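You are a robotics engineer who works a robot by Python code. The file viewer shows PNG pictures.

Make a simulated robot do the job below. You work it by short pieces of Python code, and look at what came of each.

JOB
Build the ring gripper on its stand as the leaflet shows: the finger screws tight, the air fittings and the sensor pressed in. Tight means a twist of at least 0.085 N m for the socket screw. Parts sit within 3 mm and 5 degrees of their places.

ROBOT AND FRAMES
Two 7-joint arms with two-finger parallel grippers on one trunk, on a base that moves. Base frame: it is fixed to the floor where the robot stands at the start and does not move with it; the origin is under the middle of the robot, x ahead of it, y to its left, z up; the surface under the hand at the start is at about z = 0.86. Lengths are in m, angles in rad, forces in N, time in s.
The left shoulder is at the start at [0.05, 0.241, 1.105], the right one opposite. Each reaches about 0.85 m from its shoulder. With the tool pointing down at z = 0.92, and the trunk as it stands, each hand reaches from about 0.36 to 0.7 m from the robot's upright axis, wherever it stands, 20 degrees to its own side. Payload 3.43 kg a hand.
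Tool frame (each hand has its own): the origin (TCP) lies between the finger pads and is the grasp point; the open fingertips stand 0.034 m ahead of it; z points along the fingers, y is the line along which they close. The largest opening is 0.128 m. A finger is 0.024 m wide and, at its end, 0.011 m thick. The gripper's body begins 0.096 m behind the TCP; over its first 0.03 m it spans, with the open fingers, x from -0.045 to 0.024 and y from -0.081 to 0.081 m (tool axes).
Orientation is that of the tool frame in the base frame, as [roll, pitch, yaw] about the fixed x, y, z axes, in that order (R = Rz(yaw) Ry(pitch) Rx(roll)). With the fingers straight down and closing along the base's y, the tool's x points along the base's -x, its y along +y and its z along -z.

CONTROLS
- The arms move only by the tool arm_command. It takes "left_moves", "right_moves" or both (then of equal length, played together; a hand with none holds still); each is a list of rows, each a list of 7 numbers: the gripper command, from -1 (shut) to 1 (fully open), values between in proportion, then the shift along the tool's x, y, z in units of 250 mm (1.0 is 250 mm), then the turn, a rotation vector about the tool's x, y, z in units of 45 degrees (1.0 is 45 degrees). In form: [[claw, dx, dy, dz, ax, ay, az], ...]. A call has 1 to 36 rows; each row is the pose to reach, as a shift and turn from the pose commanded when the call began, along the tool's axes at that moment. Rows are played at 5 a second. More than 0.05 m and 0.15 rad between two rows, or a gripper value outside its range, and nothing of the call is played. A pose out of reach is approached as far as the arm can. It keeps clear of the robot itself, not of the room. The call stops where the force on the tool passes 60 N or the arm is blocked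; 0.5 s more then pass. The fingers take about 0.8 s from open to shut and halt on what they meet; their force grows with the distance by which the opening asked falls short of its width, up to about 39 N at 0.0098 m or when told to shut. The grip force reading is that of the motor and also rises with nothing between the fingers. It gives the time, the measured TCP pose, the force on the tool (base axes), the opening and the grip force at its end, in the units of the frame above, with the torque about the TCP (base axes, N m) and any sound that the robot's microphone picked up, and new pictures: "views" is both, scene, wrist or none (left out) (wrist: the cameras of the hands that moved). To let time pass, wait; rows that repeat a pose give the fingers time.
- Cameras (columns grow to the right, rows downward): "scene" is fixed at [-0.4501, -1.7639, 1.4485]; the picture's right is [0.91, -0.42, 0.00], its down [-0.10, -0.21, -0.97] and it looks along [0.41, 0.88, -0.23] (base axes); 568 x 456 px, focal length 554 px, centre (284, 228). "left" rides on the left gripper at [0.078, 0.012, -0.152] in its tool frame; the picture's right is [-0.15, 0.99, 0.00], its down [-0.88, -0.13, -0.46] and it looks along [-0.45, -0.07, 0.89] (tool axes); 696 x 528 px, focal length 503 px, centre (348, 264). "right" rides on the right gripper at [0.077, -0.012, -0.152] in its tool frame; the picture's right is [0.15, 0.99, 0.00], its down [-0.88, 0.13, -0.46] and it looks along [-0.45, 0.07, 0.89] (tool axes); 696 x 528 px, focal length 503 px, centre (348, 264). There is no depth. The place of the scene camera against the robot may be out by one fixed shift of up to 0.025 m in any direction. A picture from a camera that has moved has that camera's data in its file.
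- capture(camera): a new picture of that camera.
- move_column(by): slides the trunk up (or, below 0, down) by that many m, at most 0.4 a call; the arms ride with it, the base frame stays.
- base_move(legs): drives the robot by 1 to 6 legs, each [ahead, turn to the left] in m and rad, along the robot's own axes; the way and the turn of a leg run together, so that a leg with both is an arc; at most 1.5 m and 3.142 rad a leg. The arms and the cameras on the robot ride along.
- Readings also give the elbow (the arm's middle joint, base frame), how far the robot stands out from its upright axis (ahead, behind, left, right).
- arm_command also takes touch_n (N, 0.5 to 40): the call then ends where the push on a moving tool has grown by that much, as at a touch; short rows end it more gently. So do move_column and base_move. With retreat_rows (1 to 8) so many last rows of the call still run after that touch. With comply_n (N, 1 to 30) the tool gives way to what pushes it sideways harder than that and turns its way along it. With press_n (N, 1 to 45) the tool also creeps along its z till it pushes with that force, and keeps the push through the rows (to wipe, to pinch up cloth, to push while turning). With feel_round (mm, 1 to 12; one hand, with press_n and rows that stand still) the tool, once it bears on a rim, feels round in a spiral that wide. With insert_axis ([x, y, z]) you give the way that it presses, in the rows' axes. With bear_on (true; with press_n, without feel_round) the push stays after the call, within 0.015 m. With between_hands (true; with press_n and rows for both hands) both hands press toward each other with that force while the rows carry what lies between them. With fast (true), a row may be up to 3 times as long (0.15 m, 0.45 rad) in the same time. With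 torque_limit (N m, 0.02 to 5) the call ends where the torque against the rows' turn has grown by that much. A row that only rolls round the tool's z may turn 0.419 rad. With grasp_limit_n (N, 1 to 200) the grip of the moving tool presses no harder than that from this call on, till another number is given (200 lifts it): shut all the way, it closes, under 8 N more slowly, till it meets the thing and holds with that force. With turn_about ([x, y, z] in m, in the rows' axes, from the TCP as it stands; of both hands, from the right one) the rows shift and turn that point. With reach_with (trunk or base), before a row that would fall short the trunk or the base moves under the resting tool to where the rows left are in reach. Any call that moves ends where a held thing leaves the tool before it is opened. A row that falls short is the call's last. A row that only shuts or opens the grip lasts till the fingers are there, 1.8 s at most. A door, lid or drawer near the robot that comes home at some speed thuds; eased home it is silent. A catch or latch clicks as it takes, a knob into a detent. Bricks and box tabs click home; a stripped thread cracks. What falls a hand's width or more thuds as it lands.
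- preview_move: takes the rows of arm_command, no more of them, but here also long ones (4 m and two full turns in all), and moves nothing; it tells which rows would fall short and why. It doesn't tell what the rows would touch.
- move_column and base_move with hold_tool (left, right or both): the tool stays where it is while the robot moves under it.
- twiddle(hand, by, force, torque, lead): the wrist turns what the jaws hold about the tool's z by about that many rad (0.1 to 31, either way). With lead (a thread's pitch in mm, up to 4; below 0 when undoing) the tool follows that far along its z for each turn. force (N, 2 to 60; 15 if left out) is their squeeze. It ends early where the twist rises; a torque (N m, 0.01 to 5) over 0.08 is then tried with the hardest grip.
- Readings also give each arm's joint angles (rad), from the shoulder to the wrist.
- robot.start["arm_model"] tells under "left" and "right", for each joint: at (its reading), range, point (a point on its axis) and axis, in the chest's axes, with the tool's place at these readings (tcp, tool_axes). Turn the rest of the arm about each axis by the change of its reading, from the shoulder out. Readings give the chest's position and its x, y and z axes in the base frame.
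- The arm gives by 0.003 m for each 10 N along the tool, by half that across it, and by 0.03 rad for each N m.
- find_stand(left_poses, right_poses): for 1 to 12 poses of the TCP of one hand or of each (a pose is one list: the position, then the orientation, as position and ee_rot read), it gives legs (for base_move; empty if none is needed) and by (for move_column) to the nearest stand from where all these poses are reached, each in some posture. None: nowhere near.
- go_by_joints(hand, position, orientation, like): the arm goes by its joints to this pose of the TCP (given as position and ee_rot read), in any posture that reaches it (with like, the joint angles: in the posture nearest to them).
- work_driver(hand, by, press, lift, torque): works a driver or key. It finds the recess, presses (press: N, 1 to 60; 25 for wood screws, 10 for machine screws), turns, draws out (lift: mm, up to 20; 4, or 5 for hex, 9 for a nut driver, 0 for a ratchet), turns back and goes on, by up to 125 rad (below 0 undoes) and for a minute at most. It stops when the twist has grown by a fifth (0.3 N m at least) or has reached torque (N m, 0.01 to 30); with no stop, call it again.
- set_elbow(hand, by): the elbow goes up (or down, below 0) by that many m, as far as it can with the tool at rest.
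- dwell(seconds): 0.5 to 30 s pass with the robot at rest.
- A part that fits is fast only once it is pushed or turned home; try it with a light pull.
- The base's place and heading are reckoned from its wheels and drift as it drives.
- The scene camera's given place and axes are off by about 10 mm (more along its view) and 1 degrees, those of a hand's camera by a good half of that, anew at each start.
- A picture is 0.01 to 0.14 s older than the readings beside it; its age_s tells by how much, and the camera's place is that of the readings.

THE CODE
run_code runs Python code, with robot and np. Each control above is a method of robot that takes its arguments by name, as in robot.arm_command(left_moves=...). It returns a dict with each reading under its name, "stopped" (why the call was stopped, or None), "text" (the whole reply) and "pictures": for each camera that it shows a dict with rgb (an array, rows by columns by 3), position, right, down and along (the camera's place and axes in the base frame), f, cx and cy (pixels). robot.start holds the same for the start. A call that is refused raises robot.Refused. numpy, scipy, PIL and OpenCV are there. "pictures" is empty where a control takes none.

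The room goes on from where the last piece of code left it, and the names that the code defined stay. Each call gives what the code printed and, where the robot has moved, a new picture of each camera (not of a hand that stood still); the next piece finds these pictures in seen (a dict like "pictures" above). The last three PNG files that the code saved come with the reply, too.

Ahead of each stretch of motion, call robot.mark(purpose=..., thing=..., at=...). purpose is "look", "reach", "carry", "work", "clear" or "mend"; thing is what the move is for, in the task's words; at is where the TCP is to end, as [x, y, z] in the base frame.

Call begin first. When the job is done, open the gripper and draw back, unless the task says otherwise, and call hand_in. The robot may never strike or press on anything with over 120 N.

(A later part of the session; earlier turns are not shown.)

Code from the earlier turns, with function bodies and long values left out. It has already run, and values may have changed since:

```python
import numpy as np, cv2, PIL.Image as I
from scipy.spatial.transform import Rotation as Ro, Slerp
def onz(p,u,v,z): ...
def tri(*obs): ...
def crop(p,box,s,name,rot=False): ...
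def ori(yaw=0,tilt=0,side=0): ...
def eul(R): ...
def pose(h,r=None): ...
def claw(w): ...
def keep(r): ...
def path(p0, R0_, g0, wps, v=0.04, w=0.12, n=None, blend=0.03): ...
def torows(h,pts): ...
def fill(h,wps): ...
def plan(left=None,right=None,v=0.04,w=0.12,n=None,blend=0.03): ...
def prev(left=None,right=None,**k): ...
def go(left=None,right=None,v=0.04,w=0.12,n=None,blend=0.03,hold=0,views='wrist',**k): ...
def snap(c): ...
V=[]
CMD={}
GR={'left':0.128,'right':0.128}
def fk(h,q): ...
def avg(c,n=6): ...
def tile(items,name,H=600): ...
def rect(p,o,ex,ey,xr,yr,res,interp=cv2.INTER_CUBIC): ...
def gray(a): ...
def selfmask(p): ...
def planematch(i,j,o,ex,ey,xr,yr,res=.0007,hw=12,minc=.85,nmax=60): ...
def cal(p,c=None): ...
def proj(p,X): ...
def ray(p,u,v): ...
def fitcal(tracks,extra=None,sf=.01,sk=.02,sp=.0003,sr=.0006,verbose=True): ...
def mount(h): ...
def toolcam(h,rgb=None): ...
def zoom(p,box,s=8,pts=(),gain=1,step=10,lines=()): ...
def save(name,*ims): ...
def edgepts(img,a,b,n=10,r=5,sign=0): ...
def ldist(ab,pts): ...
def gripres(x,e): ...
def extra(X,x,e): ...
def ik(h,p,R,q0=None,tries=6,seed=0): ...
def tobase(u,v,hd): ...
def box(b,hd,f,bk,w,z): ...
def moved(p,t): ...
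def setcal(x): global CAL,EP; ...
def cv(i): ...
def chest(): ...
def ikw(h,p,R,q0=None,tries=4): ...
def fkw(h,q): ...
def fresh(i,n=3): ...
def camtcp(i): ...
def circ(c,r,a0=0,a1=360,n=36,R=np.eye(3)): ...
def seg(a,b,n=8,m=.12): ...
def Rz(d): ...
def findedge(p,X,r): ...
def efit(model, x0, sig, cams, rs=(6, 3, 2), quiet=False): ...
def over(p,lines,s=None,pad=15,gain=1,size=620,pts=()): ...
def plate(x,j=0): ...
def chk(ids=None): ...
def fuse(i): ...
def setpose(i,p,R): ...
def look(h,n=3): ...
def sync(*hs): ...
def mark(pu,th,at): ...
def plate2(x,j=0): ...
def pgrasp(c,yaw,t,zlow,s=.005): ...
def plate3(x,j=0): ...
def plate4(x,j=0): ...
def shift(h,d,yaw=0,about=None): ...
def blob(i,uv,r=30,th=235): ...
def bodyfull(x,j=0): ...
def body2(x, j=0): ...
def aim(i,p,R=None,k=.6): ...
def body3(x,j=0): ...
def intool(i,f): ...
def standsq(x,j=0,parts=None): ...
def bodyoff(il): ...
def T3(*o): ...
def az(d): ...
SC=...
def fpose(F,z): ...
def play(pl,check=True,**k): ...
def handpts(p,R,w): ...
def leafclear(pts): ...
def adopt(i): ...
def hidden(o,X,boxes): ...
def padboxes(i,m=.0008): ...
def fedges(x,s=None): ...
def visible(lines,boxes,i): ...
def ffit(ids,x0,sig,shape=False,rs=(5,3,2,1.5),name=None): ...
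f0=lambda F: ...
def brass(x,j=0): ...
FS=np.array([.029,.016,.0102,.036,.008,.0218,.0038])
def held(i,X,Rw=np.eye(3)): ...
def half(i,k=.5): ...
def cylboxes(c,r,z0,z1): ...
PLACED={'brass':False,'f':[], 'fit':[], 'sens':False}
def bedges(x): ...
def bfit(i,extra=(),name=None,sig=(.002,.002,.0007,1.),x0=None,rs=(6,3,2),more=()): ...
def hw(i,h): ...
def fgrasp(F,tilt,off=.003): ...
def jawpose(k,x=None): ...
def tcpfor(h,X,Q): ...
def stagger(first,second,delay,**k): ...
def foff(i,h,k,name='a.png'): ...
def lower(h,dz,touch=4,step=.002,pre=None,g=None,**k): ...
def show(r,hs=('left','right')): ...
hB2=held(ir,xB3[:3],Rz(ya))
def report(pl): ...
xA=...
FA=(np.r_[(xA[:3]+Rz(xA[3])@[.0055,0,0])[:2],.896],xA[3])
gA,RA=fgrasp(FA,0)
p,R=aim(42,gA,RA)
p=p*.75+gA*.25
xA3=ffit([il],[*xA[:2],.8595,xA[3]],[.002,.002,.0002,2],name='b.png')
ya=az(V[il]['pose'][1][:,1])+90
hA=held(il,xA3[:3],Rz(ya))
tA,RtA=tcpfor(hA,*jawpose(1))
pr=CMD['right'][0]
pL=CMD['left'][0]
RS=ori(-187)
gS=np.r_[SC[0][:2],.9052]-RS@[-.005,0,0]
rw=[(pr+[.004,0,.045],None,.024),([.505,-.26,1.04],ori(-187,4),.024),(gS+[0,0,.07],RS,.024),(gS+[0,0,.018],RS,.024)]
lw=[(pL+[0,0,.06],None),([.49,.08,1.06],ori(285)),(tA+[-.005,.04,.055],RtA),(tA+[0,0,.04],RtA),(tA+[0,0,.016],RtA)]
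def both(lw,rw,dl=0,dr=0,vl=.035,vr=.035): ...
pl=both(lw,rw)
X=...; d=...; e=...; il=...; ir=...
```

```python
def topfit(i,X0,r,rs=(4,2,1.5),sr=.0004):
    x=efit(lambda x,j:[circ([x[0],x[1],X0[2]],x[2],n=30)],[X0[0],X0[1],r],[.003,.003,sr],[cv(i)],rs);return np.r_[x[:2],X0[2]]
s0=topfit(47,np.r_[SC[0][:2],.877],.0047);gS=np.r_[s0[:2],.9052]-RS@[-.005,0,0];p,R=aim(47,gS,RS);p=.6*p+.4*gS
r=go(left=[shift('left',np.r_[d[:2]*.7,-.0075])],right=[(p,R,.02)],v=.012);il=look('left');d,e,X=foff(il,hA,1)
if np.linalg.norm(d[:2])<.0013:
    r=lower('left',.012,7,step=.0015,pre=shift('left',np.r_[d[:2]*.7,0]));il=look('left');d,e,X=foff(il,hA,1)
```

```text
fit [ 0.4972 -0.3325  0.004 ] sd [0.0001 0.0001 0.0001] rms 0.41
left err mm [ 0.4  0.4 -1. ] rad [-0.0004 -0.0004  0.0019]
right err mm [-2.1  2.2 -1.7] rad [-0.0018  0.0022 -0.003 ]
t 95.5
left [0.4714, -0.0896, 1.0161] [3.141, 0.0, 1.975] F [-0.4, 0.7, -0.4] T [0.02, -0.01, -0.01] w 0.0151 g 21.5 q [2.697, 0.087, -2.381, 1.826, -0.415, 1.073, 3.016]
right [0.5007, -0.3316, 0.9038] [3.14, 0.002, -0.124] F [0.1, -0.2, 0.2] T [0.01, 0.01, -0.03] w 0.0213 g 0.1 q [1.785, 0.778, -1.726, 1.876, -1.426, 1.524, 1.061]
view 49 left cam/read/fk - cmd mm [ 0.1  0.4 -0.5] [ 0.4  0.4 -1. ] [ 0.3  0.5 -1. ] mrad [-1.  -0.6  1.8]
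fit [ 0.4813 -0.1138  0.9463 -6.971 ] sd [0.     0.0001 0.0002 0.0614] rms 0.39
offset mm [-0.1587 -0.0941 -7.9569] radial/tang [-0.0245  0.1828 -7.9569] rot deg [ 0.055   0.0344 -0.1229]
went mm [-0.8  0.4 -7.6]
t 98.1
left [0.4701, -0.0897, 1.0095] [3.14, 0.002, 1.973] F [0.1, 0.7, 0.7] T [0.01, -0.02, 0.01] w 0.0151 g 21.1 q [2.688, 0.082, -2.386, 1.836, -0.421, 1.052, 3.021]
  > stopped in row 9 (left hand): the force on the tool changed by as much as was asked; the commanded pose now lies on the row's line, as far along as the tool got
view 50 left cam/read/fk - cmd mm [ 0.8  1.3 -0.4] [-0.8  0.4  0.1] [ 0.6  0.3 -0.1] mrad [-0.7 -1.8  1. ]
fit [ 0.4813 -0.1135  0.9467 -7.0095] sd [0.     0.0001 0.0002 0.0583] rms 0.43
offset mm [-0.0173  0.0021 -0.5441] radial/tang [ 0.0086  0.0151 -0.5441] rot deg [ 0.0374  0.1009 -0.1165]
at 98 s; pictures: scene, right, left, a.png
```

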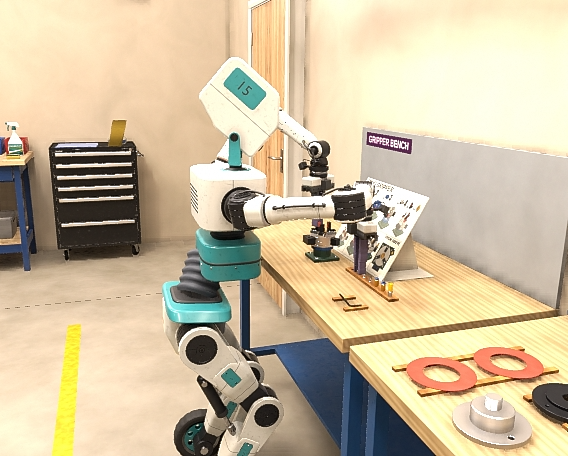

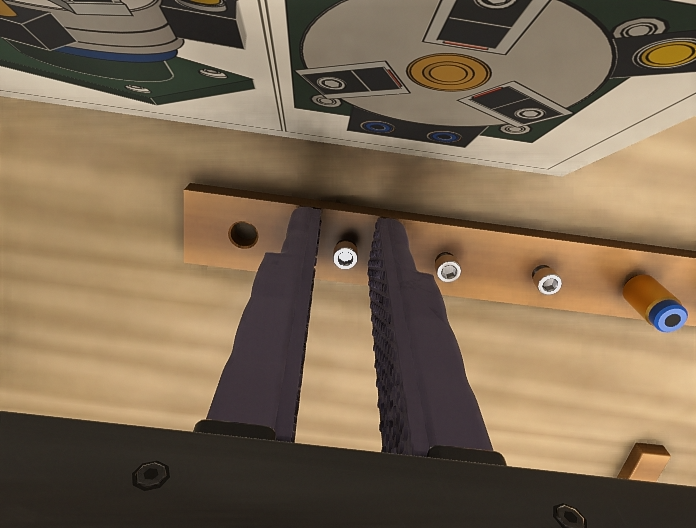

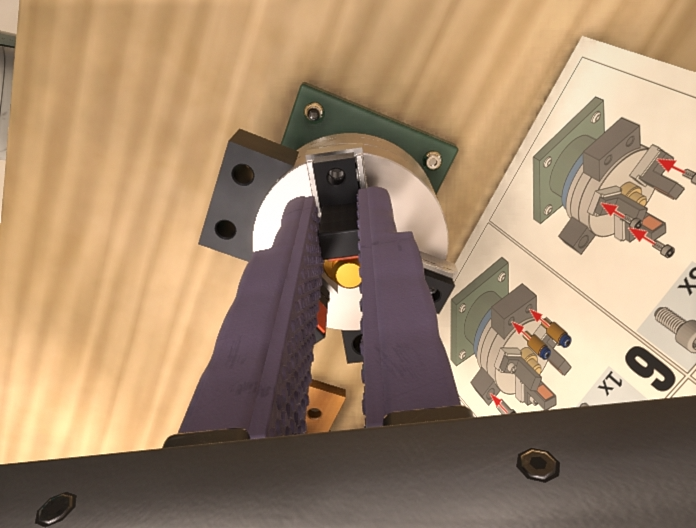

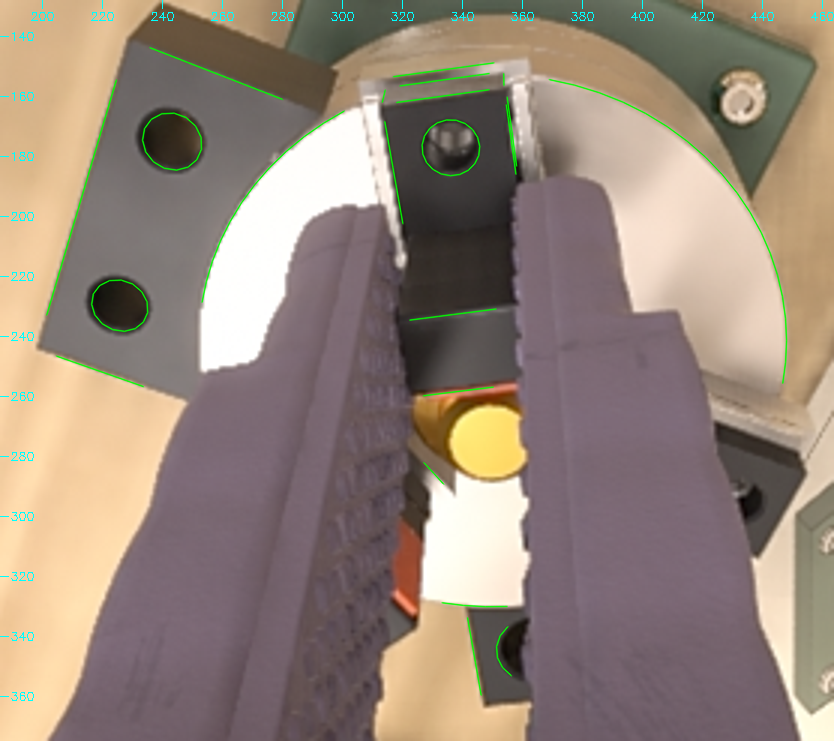

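```python
mark('clear','finger',[.45,.09,1.04])
r=go(left=[(None,None,.024)],right=[(None,None,0.)]);ir=look('right');PLACED['f']=[0,1,2];half(50);half(ir,.7)
def headc(i,uv,r=14,th=170):
    a=V[i]['rgb'].astype(float);u0,v0=int(uv[0]),int(uv[1]);s=6
    b=cv2.resize(a[v0-r-4:v0+r+4,u0-r-4:u0+r+4],None,fx=s,fy=s,interpolation=cv2.INTER_CUBIC)
    m=((b[...,2]>.8*b[...,0])&(b[...,1]>th*.6)).astype(np.uint8);n,lab,st,_=cv2.connectedComponentsWithStats(m);m=(lab==1+st[1:,4].argmax()).astype(np.uint8)
    M=cv2.moments(cv2.convexHull(cv2.findNonZero(m)));o=((M['m10']/M['m00']+.5)/s+u0-r-4,(M['m01']/M['m00']+.5)/s+v0-r-4);print('head',np.round(o,2),round(np.sqrt(M['m00']/np.pi)/s,2));return o
uv=headc(ir,(345,258));hS=held(ir,onz(cv(ir),*uv,.877));print(hS[0]);i0=ir
def screwtop(k,x=None,z=.018):
    X,Q=jawpose(k,x);return X+Q@[FS[5],0,z]
tS=screwtop(0)-RS@hS[0];pr=CMD['right'][0];pL=CMD['left'][0];print(tS)
lw=[(pL+[0,.003,.045],None,.024),([.45,.09,1.05],ori(275,18),.06)]
rw=[(pr+[0,0,.05],None),([.505,-.28,1.02],RS),(tS+[0,-.04,.045],RS),(tS+[0,0,.035],RS),(tS+[0,0,.018],RS)]
pl=both(lw,rw)
if report(pl)>.02:
    mark('carry','socket screw',tS);r=play(pl);ir=look('right');il=look('left')
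def soff(i,h,k,name='a.png'):
    X,Q=hw(i,h);uv=headc(i,proj(cv(i),X));X2=onz(cv(i),*uv,X[2]);print('slip',(X2-X)*1000);tip=X2-Q[:,2]*.017
    xf=bfit(i,cylboxes(X,.006,-.018,0));t=screwtop(k,xf,.008);d=t-tip;print('tip to hole mm',d*1000)
    save(name,over(cv(i),[circ(t,.0038),circ(X2,.005),circ(tip,.003)],pad=25,gain=2));return d
d=soff(ir,hS,0)
```

```text
left err mm [-0.8  0.5  0. ] rad [-0.0019 -0.0021 -0.0001]
right err mm [-2.   2.2 -1.3] rad [-0.002   0.0002 -0.001 ]
t 99.0
left [0.4701, -0.0896, 1.0094] [3.14, 0.002, 1.973] F [-0.1, 0.4, -0.3] T [-0.03, -0.02, 0.01] w 0.0243 g 0.1 q [2.688, 0.082, -2.386, 1.836, -0.421, 1.052, 3.021]
right [0.5008, -0.3316, 0.9042] [3.14, 0.0, -0.122] F [-1.0, 0.1, 0.6] T [-0.02, 0.03, 0.03] w 0.0086 g 17.7 q [1.785, 0.778, -1.726, 1.876, -1.426, 1.524, 1.061]
view 51 right cam/read/fk - cmd mm [-1.1  1.3 -0.1] [-2.   2.2 -1.3] [-2.   1.3 -1.2] mrad [-1.5  1.4 -2.1]
head [344.56 258.55] 10.74
[-0.0049  0.0004  0.0276]
[ 0.5263 -0.1183  1.0002]
11 rows; clear [0.121 0.03  0.109]
t 101.7
left [0.4468, 0.0883, 1.0504] [3.138, 0.318, 1.656] F [0.3, 0.5, -0.2] T [-0.04, 0.01, 0.02] w 0.06 g 0.0 q [2.705, 1.166, -2.199, 2.203, -0.874, 1.41, 2.738]
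right [0.5251, -0.1169, 1.0199] [3.14, 0.0, -0.124] F [-0.2, -0.3, 0.6] T [-0.02, -0.01, 0.0] w 0.0086 g 28.5 q [1.955, 0.115, -1.58, 1.415, -1.199, 1.663, 1.297]
view 52 right cam/read/fk - cmd mm [-0.   2.1  1.5] [-1.2  1.4  1.7] [-0.7  0.7  2.1] mrad [-0.8  0.3 -2.9]
view 53 left cam/read/fk - cmd mm [-2.2  0.1  1.4] [-3.2 -1.7  0.4] [-2.7 -1.7  0.9] mrad [-2.3 -3.6 -2.5]
head [344.67 258.05] 10.72
slip [ 0.2232 -0.0416  0.    ]
fit [ 0.4817 -0.113   0.9464 -6.8824] sd [0.0001 0.     0.0002 0.0881] rms 0.28
tip to hole mm [  0.5208  -1.1039 -12.9215]
at 102 s; pictures: scene, right, left, a.png
```

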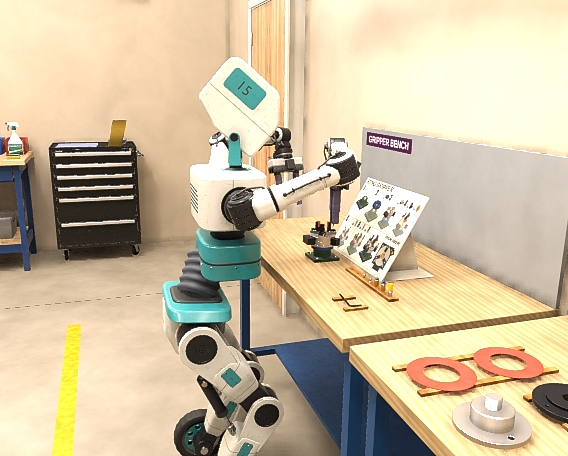

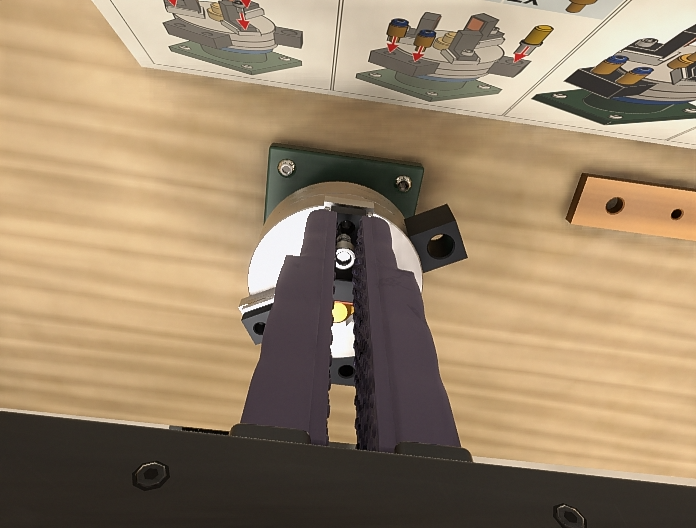

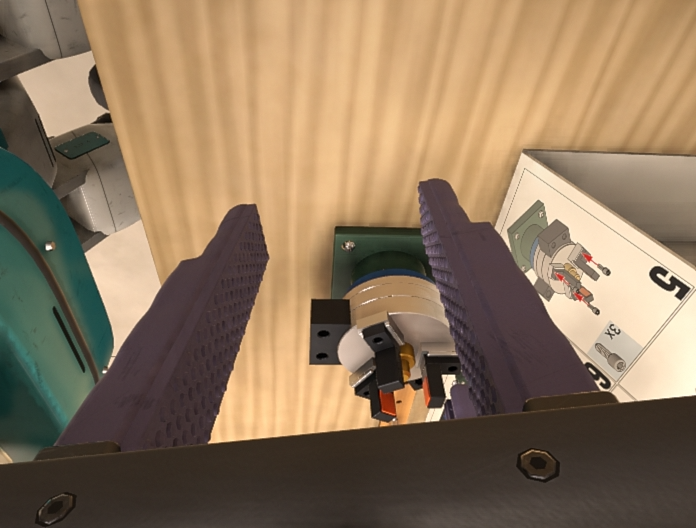

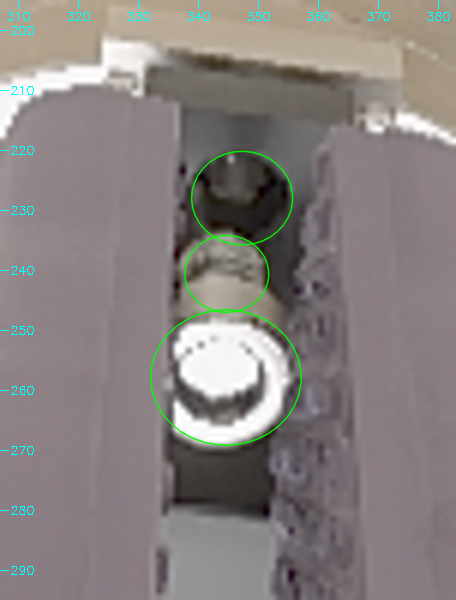

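```python
hS[0][1]=.00005
def soff(i,h,k,name='a.png'):
    X,Q=hw(i,h);uv=headc(i,proj(cv(i),X));X2=onz(cv(i),*uv,X[2]);ax=V[i]['pose'][1][:,0];X2=X+ax*((X2-X)@ax);print('slip',(X2-X)*1000);tip=X2-Q[:,2]*.017
    xf=bfit(i,cylboxes(X,.006,-.018,0));t=screwtop(k,xf,.008);d=t-tip;print('tip to hole mm',d*1000)
    save(name,over(cv(i),[circ(t,.0038),circ(X2,.005),circ(tip,.003)],pad=25,gain=2));return d
d=soff(52,hS,0)
r=go(right=[shift('right',np.r_[d[:2]*.7,d[2]+.003])],v=.012);ir=look('right');d=soff(ir,hS,0)
if np.linalg.norm(d[:2])<.0012:
    r=lower('right',.016,4,step=.0015,pre=shift('right',np.r_[d[:2]*.7,0]));ir=look('right');d=soff(ir,hS,0,'b.png')
```

```text
head [344.67 258.05] 10.72
slip [ 0.2247 -0.0283 -0.    ]
fit [ 0.4817 -0.113   0.9464 -6.8824] sd [0.0001 0.     0.0002 0.0881] rms 0.28
tip to hole mm [  0.4772  -1.4519 -12.9212]
right err mm [0.  1.3 0.2] rad [-0.0013  0.0022 -0.0018]
t 102.4
right [0.5266, -0.118, 1.0085] [3.14, 0.002, -0.124] F [0.2, -0.6, 0.6] T [0.0, 0.0, -0.01] w 0.0086 g 28.4 q [1.936, 0.122, -1.592, 1.435, -1.213, 1.644, 1.3]
view 54 right cam/read/fk - cmd mm [ 0.8  1.  -0.6] [0.  1.3 0.2] [-1.1  0.7 -0.1] mrad [-1.4  1.6 -1.4]
head [344.77 258.54] 10.45
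slip [ 0.0179 -0.0022 -0.    ]
fit [ 0.4819 -0.1133  0.9461 -6.9921] sd [0.0001 0.     0.0002 0.0993] rms 0.29
tip to hole mm [ 0.0545 -0.3971 -1.4619]
went mm [-0.9  1.7 -8.8]
t 104.9
right [0.5257, -0.1179, 0.9995] [3.14, 0.002, -0.122] F [0.1, -0.2, 0.3] T [0.02, 0.03, 0.0] w 0.0086 g 28.2 q [1.923, 0.126, -1.602, 1.445, -1.225, 1.63, 1.304]
  > stopped in row 10 (right hand): the force on the tool changed by as much as was asked; the commanded pose now lies on the row's line, as far along as the tool got
view 55 right cam/read/fk - cmd mm [1.  1.5 0.1] [-0.9  1.7 -0.1] [-0.1 -0.2  0.1] mrad [-1.   1.5 -1.9]
head [345.9 256.9] 8.95
slip [ 0.7949 -0.0991 -0.0011]
fit [ 0.4818 -0.1132  0.9466 -7.1443] sd [0.0001 0.     0.0002 0.1125] rms 0.27
tip to hole mm [-0.9463 -0.0227  7.6635]
at 105 s; pictures: scene, right, a.png, b.png
```

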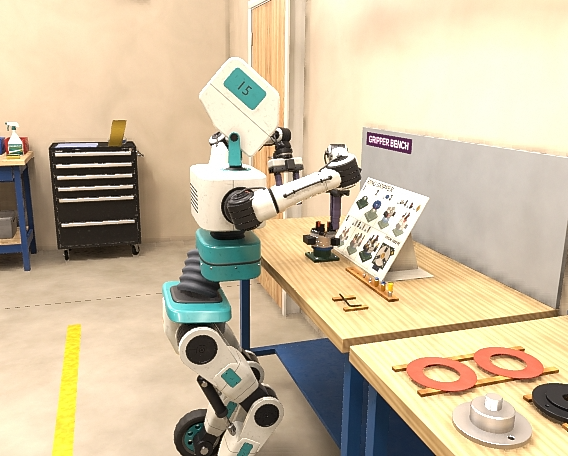

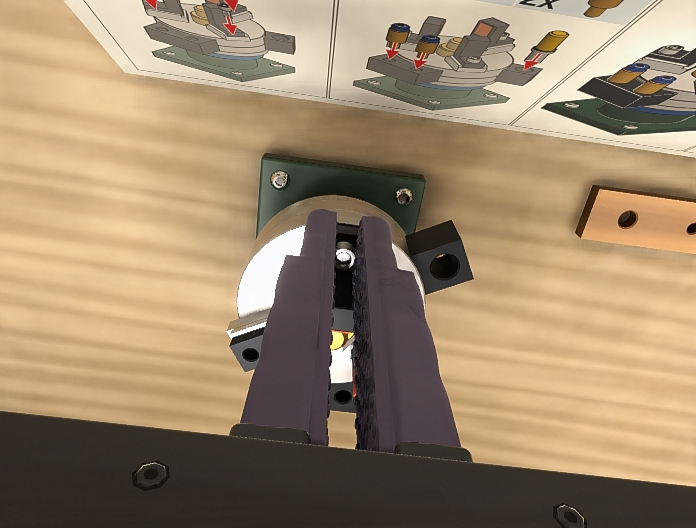

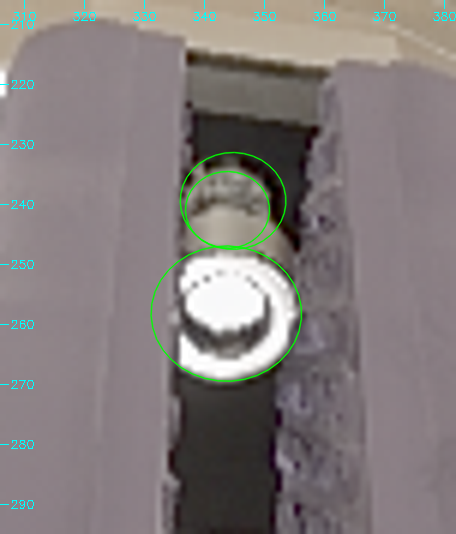

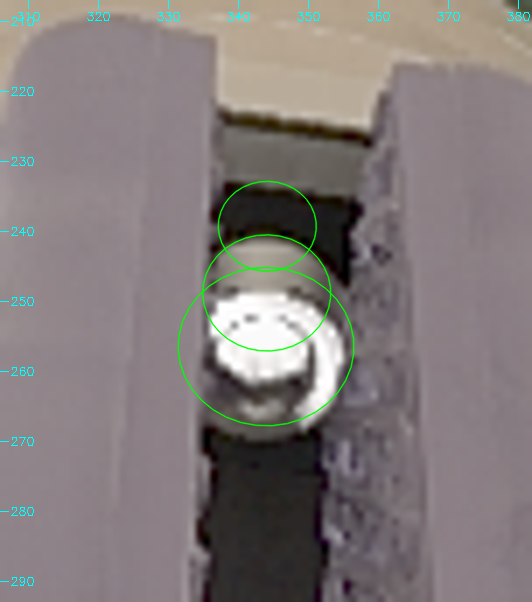

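```python
def fetch(X,R,xo,ztcp,ztop,w,thing,wopen=.016,hov=.018):
    pr,Rr_=CMD['right'];g=np.r_[X[:2],ztcp]-R@[xo,0,0]
    mark('clear',thing,pr+[0,0,.05]);go(right=[(None,None,wopen)],n=1)
    pl=plan(right=[(np.r_[pr[:2],1.05],None,wopen),(np.r_[(pr[:2]*.35+g[:2]*.65)-[.01,0],1.045],Slerp([0,1],Ro.from_matrix([Rr_,R]))(.7).as_matrix(),w),(g+[0,0,.07],R,w),(g+[0,0,hov],R,w)],v=.035,blend=.02)
    assert report(pl)>.015 and leafclear([(g,R,w)])>.015
    mark('reach',thing,g);play(pl);return look('right')
R1=ori(-247);print(leafclear([(np.r_[SC[1][:2],.9052],R1,.02)]),leafclear([(np.r_[SC[2][:2],.9052],ori(-307),.02)]))
half(55);ir=fetch(SC[1],R1,.005,.905,.877,.022,'socket screw');il=look('left')
uv=headc(ir,proj(cv(ir),SC[1]));s1=onz(cv(ir),*uv,.877);print(s1,SC[1]);save('a.png',over(cv(ir),[circ(s1,.005)],pad=20),zoom(il,(330,300,470,430),5,gain=1.6))
```

```text
0.017 0.018
right err mm [-0.8  1.2 -0.1] rad [-0.0008  0.0014  0.0011]
t 105.4
right [0.5258, -0.1179, 0.9995] [3.14, 0.002, -0.122] F [0.8, -0.3, 0.2] T [0.05, 0.0, -0.02] w 0.0165 g 0.1 q [1.923, 0.126, -1.602, 1.447, -1.225, 1.63, 1.304]
14 rows; clear [0.027]
t 108.7
right [0.4883, -0.3707, 0.9226] [-3.141, 0.003, -1.167] F [1.1, 0.9, 0.2] T [0.0, 0.01, 0.01] w 0.0226 g 0.0 q [1.901, 0.894, -1.81, 1.913, -1.37, 1.52, 2.012]
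view 56 right cam/read/fk - cmd mm [-1.6 -1.9 -0.2] [-2.  -1.4 -0.4] [-2.2 -2.3 -0.4] mrad [ 2.6 -0.7  2. ]
view 57 left cam/read/fk - cmd mm [-2.2  0.2  1.3] [-3.2 -1.6  0.3] [-2.7 -1.4  0.4] mrad [-2.2 -3.  -2.2]
head [342.33 222.52] 10.78
[ 0.4912 -0.3731  0.877 ] [ 0.4922 -0.3739  0.8771]
at 109 s; pictures: scene, right, a.png
```

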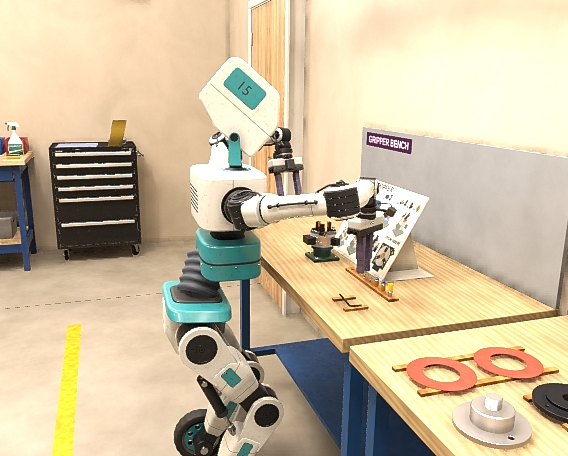

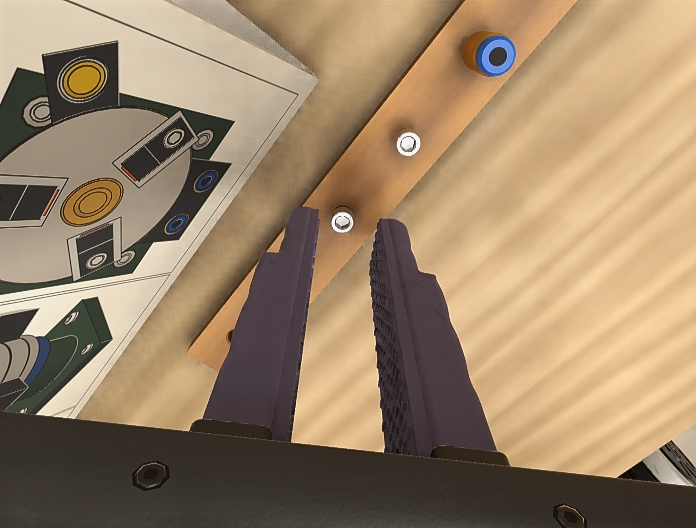

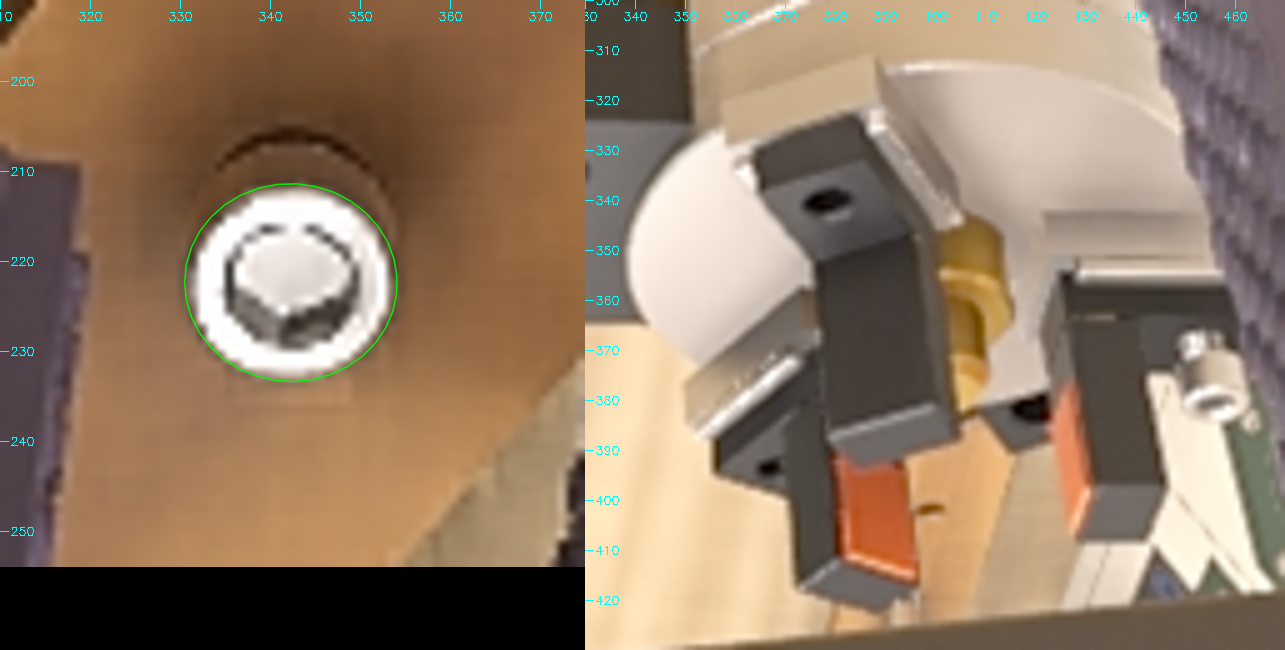

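```python
def takescrew(i,s,R,xo,k):
    g=np.r_[s[:2],.9047]-R@[xo,0,0];p,Rc=aim(i,g,R);p=.8*p+.2*g
    go(right=[(p,Rc,.018)],v=.012);r=go(right=[(None,None,0.)],n=1);i=look('right');half(i,.7)
    assert .007<r['right_gripper_width']<.011
    uv=headc(i,proj(cv(i),s));h=held(i,onz(cv(i),*uv,.877));print(h[0]);h[0][1]=.00005
    t=screwtop(k)-R@h[0];pr=CMD['right'][0]
    pl=plan(right=[(pr+[0,0,.05],None),([.485,-.3,1.04],R),(t+[0,-.09,.06],R),(t+[0,0,.058],R),(t+[0,0,.016],R)],v=.033,blend=.02)
    assert report({**pl,'left':[(*CMD['left'],.06)]*len(pl['right'])})>.015
    mark('carry','socket screw',t);play(pl);i=look('right');return h,soff(i,h,k)
hS,d=takescrew(56,s1,R1,.0055,1)
```

```text
right err mm [-0.3 -0.5 -1.5] rad [ 0.0035 -0.0024  0.0036]
t 109.8
right [0.4903, -0.3671, 0.9035] [-3.139, 0.001, -1.167] F [0.4, 0.3, 0.0] T [-0.03, 0.0, 0.03] w 0.0197 g 0.0 q [1.864, 0.881, -1.824, 1.913, -1.405, 1.484, 2.025]
right err mm [-0.5 -0.6 -1.5] rad [ 0.0027 -0.0006  0.0036]
t 111.0
right [0.4901, -0.3672, 0.9035] [-3.141, 0.001, -1.167] F [0.3, -0.4, 0.2] T [-0.03, -0.03, -0.01] w 0.0084 g 23.5 q [1.864, 0.881, -1.824, 1.915, -1.405, 1.484, 2.025]
view 58 right cam/read/fk - cmd mm [ 1.3 -0.3 -1.1] [-0.5 -0.6 -1.5] [-0.3 -1.2 -1.1] mrad [ 3.1 -1.7  3.3]
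head [348.73 234.69] 10.53
[0.0059 0.0004 0.0268]
15 rows; clear [0.033 0.168 0.08 ]
t 114.4
right [0.462, -0.069, 1.0137] [-3.141, -0.003, -1.169] F [0.4, -0.4, -0.4] T [-0.02, -0.01, 0.0] w 0.0084 g 23.5 q [2.077, 0.035, -1.649, 1.566, -1.066, 1.524, 2.522]
view 59 right cam/read/fk - cmd mm [ 0.4  2.2 -1.5] [-1.7  1.9 -1.7] [-1.   1.7 -1.7] mrad [-2.6 -1.5  0.2]
head [350.19 235.11] 9.44
slip [-0.0339  0.0798 -0.0003]
fit [ 0.4819 -0.1132  0.9461 -7.0835] sd [0.0001 0.0001 0.0002 0.0858] rms 0.32
tip to hole mm [ 1.1345 -1.8513 -7.8782]
at 114 s; pictures: scene, right, a.png
```

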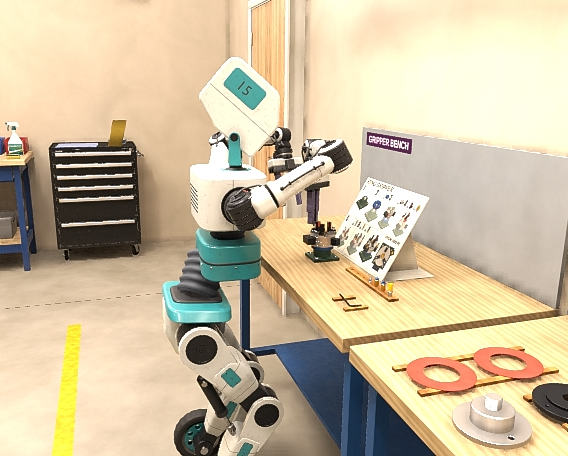

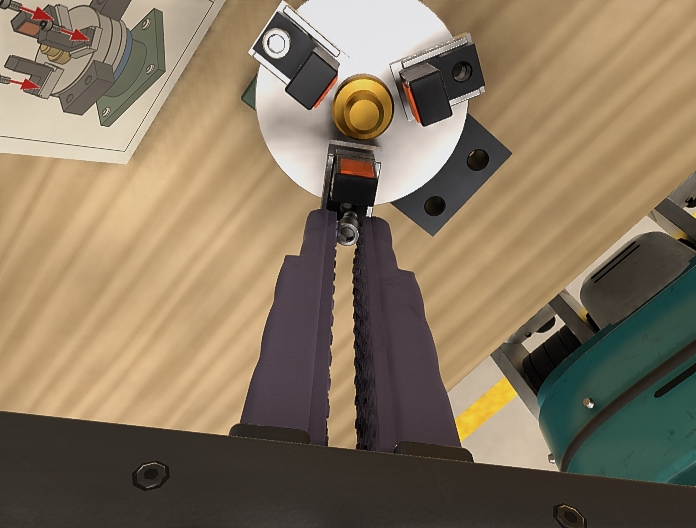

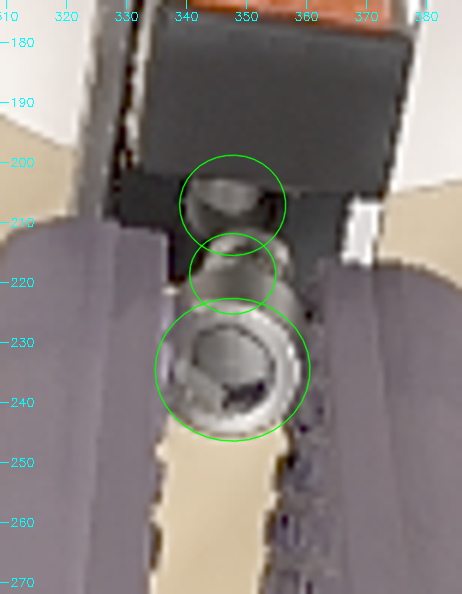

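```python
def putscrew(h,d,k,bias=np.zeros(3)):
    go(right=[shift('right',np.r_[(d+bias)[:2]*.75,d[2]+.003])],v=.012);i=look('right');d=soff(i,h,k)+bias
    if np.linalg.norm(d[:2])<.0013:
        lower('right',.016,4,step=.0015,pre=shift('right',np.r_[d[:2]*.7,0]));i=look('right');d=soff(i,h,k,'b.png')
    return d
d=putscrew(hS,d,1,R1@[0,-.00025,0])
```

```text
right err mm [-1.   1.4 -1.5] rad [-0.0016 -0.0013  0.0024]
t 114.9
right [0.4637, -0.0709, 1.009] [-3.141, -0.002, -1.167] F [0.0, -0.2, -0.7] T [0.02, 0.0, 0.01] w 0.0084 g 23.8 q [2.068, 0.04, -1.656, 1.573, -1.073, 1.517, 2.52]
view 60 right cam/read/fk - cmd mm [-0.2  1.3 -0.8] [-1.   1.4 -1.5] [-0.9  1.  -2. ] mrad [-2.1 -0.4  1.2]
head [350.71 235.82] 8.91
slip [-0.1391  0.3267 -0.0007]
fit [ 0.4815 -0.1133  0.9457 -7.0197] sd [0.     0.     0.0001 0.084 ] rms 0.32
tip to hole mm [-0.2396 -0.1454 -3.6394]
went mm [ -0.2   0.3 -10.8]
t 117.7
right [0.4645, -0.072, 0.9997] [-3.141, -0.001, -1.168] F [-1.9, 1.2, -0.1] T [0.07, 0.05, -0.02] w 0.0083 g 23.1 q [2.054, 0.042, -1.669, 1.587, -1.087, 1.496, 2.525]
  > stopped in row 11 (right hand): the force on the tool changed by as much as was asked; the commanded pose now lies on the row's line, as far along as the tool got
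view 61 right cam/read/fk - cmd mm [1.  1.5 0.2] [-0.2  0.3  0.4] [-0.5  1.1 -0.4] mrad [-0.7  0.4  1.6]
head [336.56 234.07] 0.74
slip [-0.1745  0.4094 -0.0002]
fit [ 0.4826 -0.1137  0.9462 -6.9731] sd [0.     0.     0.0001 0.0808] rms 0.33
tip to hole mm [ 0.1228 -0.4785  6.6071]
at 118 s; pictures: scene, right, a.png, b.png
```

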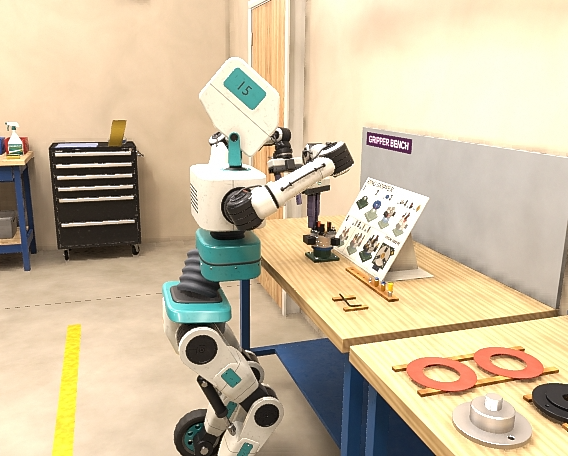

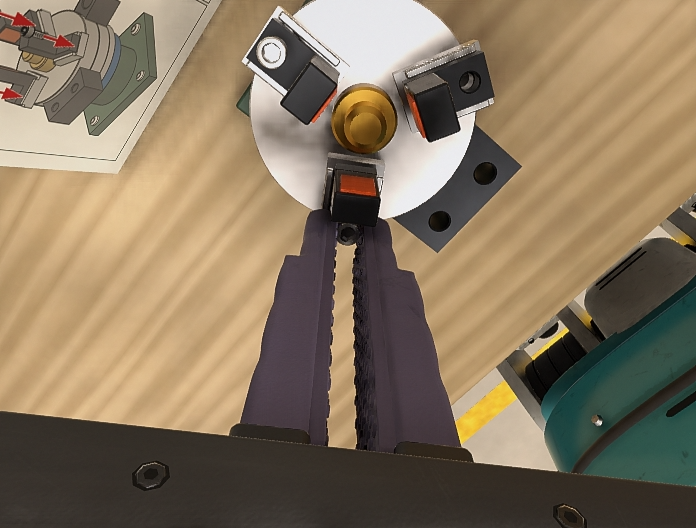

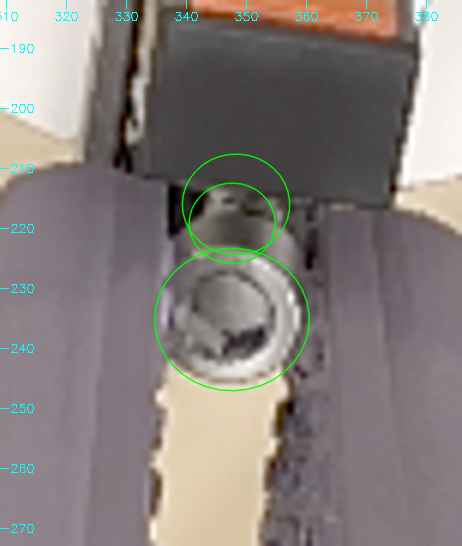

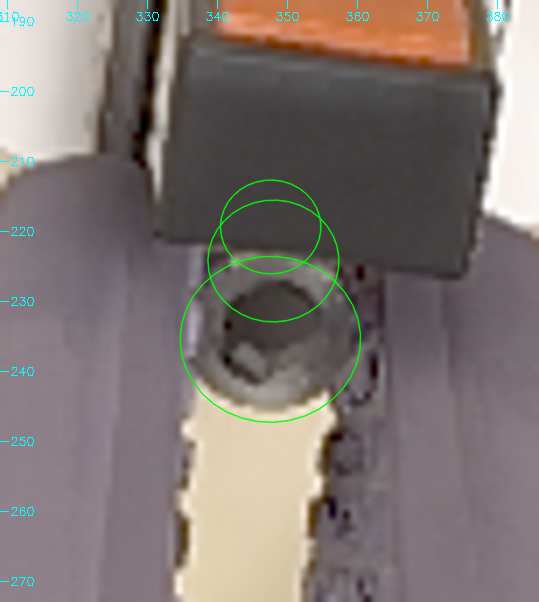

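```python
R2=ori(-307);half(61);ir=fetch(SC[2],R2,-.005,.905,.877,.022,'socket screw');il=look('left')
uv=headc(ir,proj(cv(ir),SC[2]));s2=onz(cv(ir),*uv,.877);print(s2,SC[2]);save('c.png',over(cv(ir),[circ(s2,.005)],pad=20),zoom(il,(330,300,470,430),5,gain=1.6))
if np.linalg.norm(s2-SC[2])<.002: hS,d=takescrew(ir,s2,R2,-.005,2)
```

```text
right err mm [0.3 0.5 0.5] rad [-0.0003 -0.0012  0.0006]
t 118.5
right [0.465, -0.0713, 0.9998] [-3.141, -0.001, -1.168] F [0.5, -0.1, -0.6] T [-0.01, 0.0, -0.01] w 0.0155 g 0.0 q [2.054, 0.045, -1.669, 1.588, -1.087, 1.497, 2.524]
15 rows; clear [0.029]
t 121.9
right [0.4824, -0.4201, 0.9214] [3.137, -0.002, -2.222] F [-0.2, 0.9, 0.1] T [-0.04, -0.01, 0.0] w 0.0225 g 0.1 q [2.035, 0.986, -1.988, 1.895, -1.337, 1.475, 2.92]
view 62 right cam/read/fk - cmd mm [-1.  -0.5 -0.7] [-1.9 -0.3 -1.6] [-1.9 -0.3 -1.6] mrad [-0.3  4.5 -5. ]
view 63 left cam/read/fk - cmd mm [-2.1  0.1  1.4] [-3.1 -1.7  0.3] [-2.5 -1.5  0.8] mrad [-2.8 -2.7 -2.2]
head [342.49 243.4 ] 10.37
[ 0.4865 -0.4155  0.877 ] [ 0.4873 -0.4158  0.877 ]
right err mm [-1.8 -0.2  1.6] rad [-0.0049 -0.0019 -0.0075]
t 122.9
right [0.483, -0.4194, 0.9074] [-3.135, -0.001, -2.221] F [0.4, 0.2, -0.3] T [0.01, -0.03, 0.0] w 0.0184 g 0.1 q [2.007, 0.988, -2.0, 1.911, -1.374, 1.44, 2.936]
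right err mm [-1.8 -0.2  1.6] rad [-0.0049 -0.002  -0.0025]
t 123.9
right [0.483, -0.4194, 0.9074] [-3.135, -0.001, -2.216] F [1.1, 0.5, 0.2] T [-0.01, -0.01, 0.01] w 0.0085 g 25.2 q [2.007, 0.988, -1.998, 1.911, -1.374, 1.442, 2.929]
view 64 right cam/read/fk - cmd mm [-1.6 -1.1  0.9] [-1.8 -0.2  1.6] [-2.1 -0.1  0.8] mrad [-5.7 -1.3 -2. ]
head [343.09 256.51] 5.2
[-0.0052 -0.0002  0.0298]
14 rows; clear [0.033 0.168 0.136]
t 127.1
right [0.4537, -0.1484, 1.0193] [3.142, -0.003, -2.216] F [-0.7, -0.3, -0.3] T [0.01, -0.01, 0.01] w 0.0085 g 25.4 q [2.688, 0.012, -2.328, 1.773, -0.377, 1.087, 3.009]
view 65 right cam/read/fk - cmd mm [-0.1  1.4  1.2] [-0.8  0.9  0.9] [-0.3  1.2  0.5] mrad [-2.2  2.   2. ]
head [343.09 256.47] 5.35
slip [-0.01   -0.0134  0.0001]
fit [ 0.4819 -0.1138  0.9478 -7.0889] sd [0.0001 0.0001 0.0002 0.0518] rms 0.42
tip to hole mm [ 0.791  -1.6654 -8.6291]
at 127 s; pictures: scene, right, c.png, a.png
```

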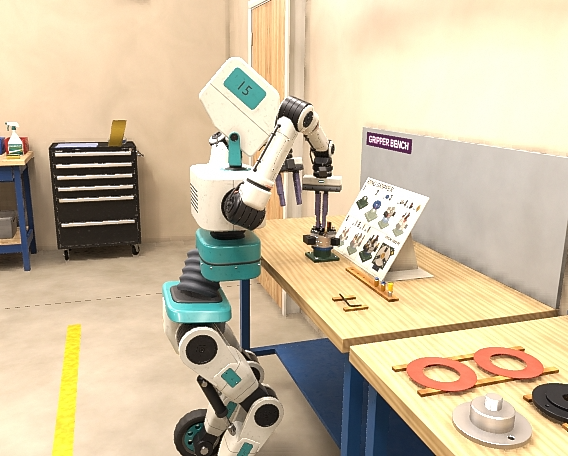

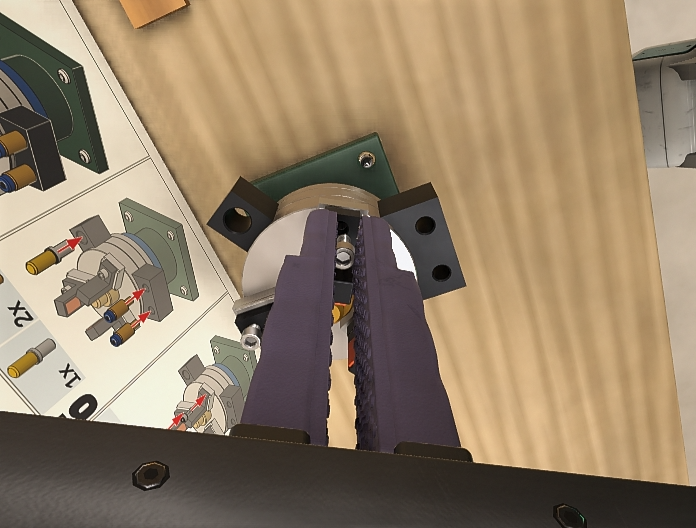

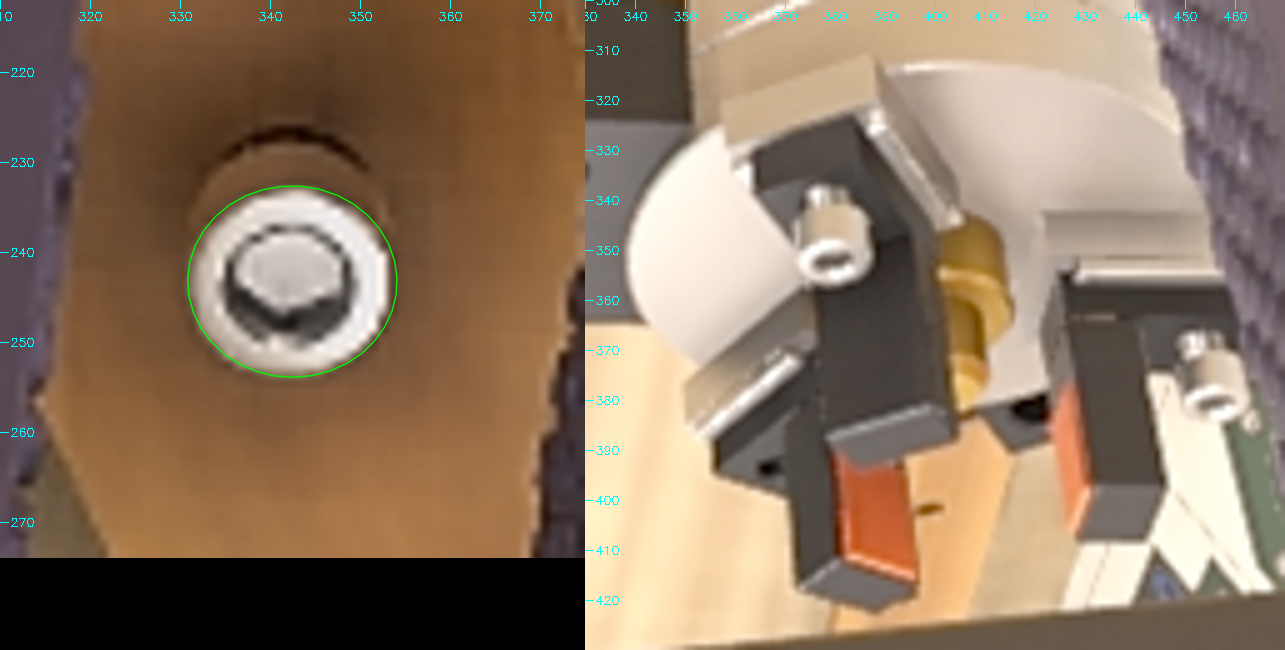

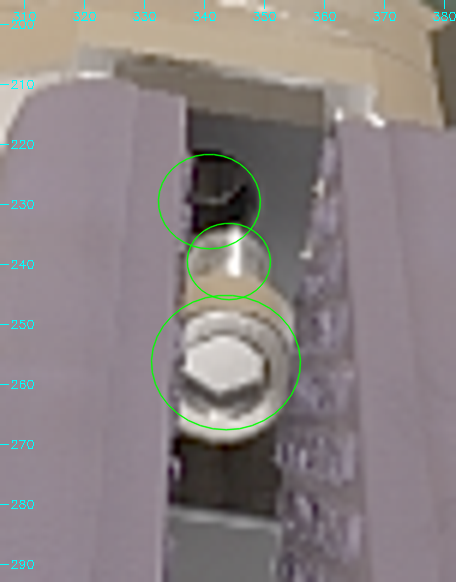

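```python
def soff(i,h,k,name='a.png'):
    X,Q=hw(i,h);tip=X-Q[:,2]*.017
    xf=bfit(i,cylboxes(X,.006,-.018,0));t=screwtop(k,xf,.008);d=t-tip;print('tip to hole mm',d*1000)
    save(name,over(cv(i),[circ(t,.0038),circ(X,.005),circ(tip,.003)],pad=25,gain=2));return d
hS[0][0]-=.0005;d=soff(65,hS,2);d=putscrew(hS,d,2)
save('c.png',zoom(0,(35,78,180,198),6),zoom(19,(500,295,645,400),4))
```

```text
fit [ 0.4819 -0.1138  0.9478 -7.0889] sd [0.0001 0.0001 0.0002 0.0518] rms 0.42
tip to hole mm [ 0.4808 -2.0787 -8.6275]
right err mm [ 1.5  0.7 -0.3] rad [-0.0006  0.0025  0.0006]
t 127.6
right [0.4563, -0.1502, 1.0125] [3.14, -0.002, -2.216] F [1.0, -0.1, -0.7] T [0.01, -0.01, 0.02] w 0.0085 g 25.5 q [2.679, 0.012, -2.337, 1.782, -0.384, 1.07, 3.009]
view 66 right cam/read/fk - cmd mm [1.2 0.9 0.4] [ 1.5  0.7 -0.3] [0.8 0.3 0. ] mrad [-1.1  2.2  1.4]
fit [ 0.4822 -0.1136  0.9472 -7.112 ] sd [0.0001 0.0001 0.0002 0.0512] rms 0.4
tip to hole mm [-1.1057  0.1475 -2.813 ]
went mm [  0.7   0.6 -11.9]
t 130.1
right [0.4548, -0.1502, 1.0009] [3.142, -0.002, -2.216] F [-0.3, 0.8, 0.0] T [-0.03, 0.02, -0.04] w 0.0085 g 25.5 q [2.667, 0.003, -2.346, 1.801, -0.391, 1.035, 3.016]
  > stopped in row 10 (right hand): the force on the tool changed by as much as was asked; the commanded pose now lies on the row's line, as far along as the tool got
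view 67 right cam/read/fk - cmd mm [2.3 1.4 0.5] [ 0.7  0.6 -0.3] [0.9 0.3 0.3] mrad [-1.   1.7  0.5]
fit [ 0.4824 -0.1139  0.9473 -6.5451] sd [0.0001 0.0001 0.0001 0.0505] rms 0.31
tip to hole mm [-0.0535 -0.5942  8.7846]
at 130 s; pictures: scene, right, a.png, b.png, c.png
```

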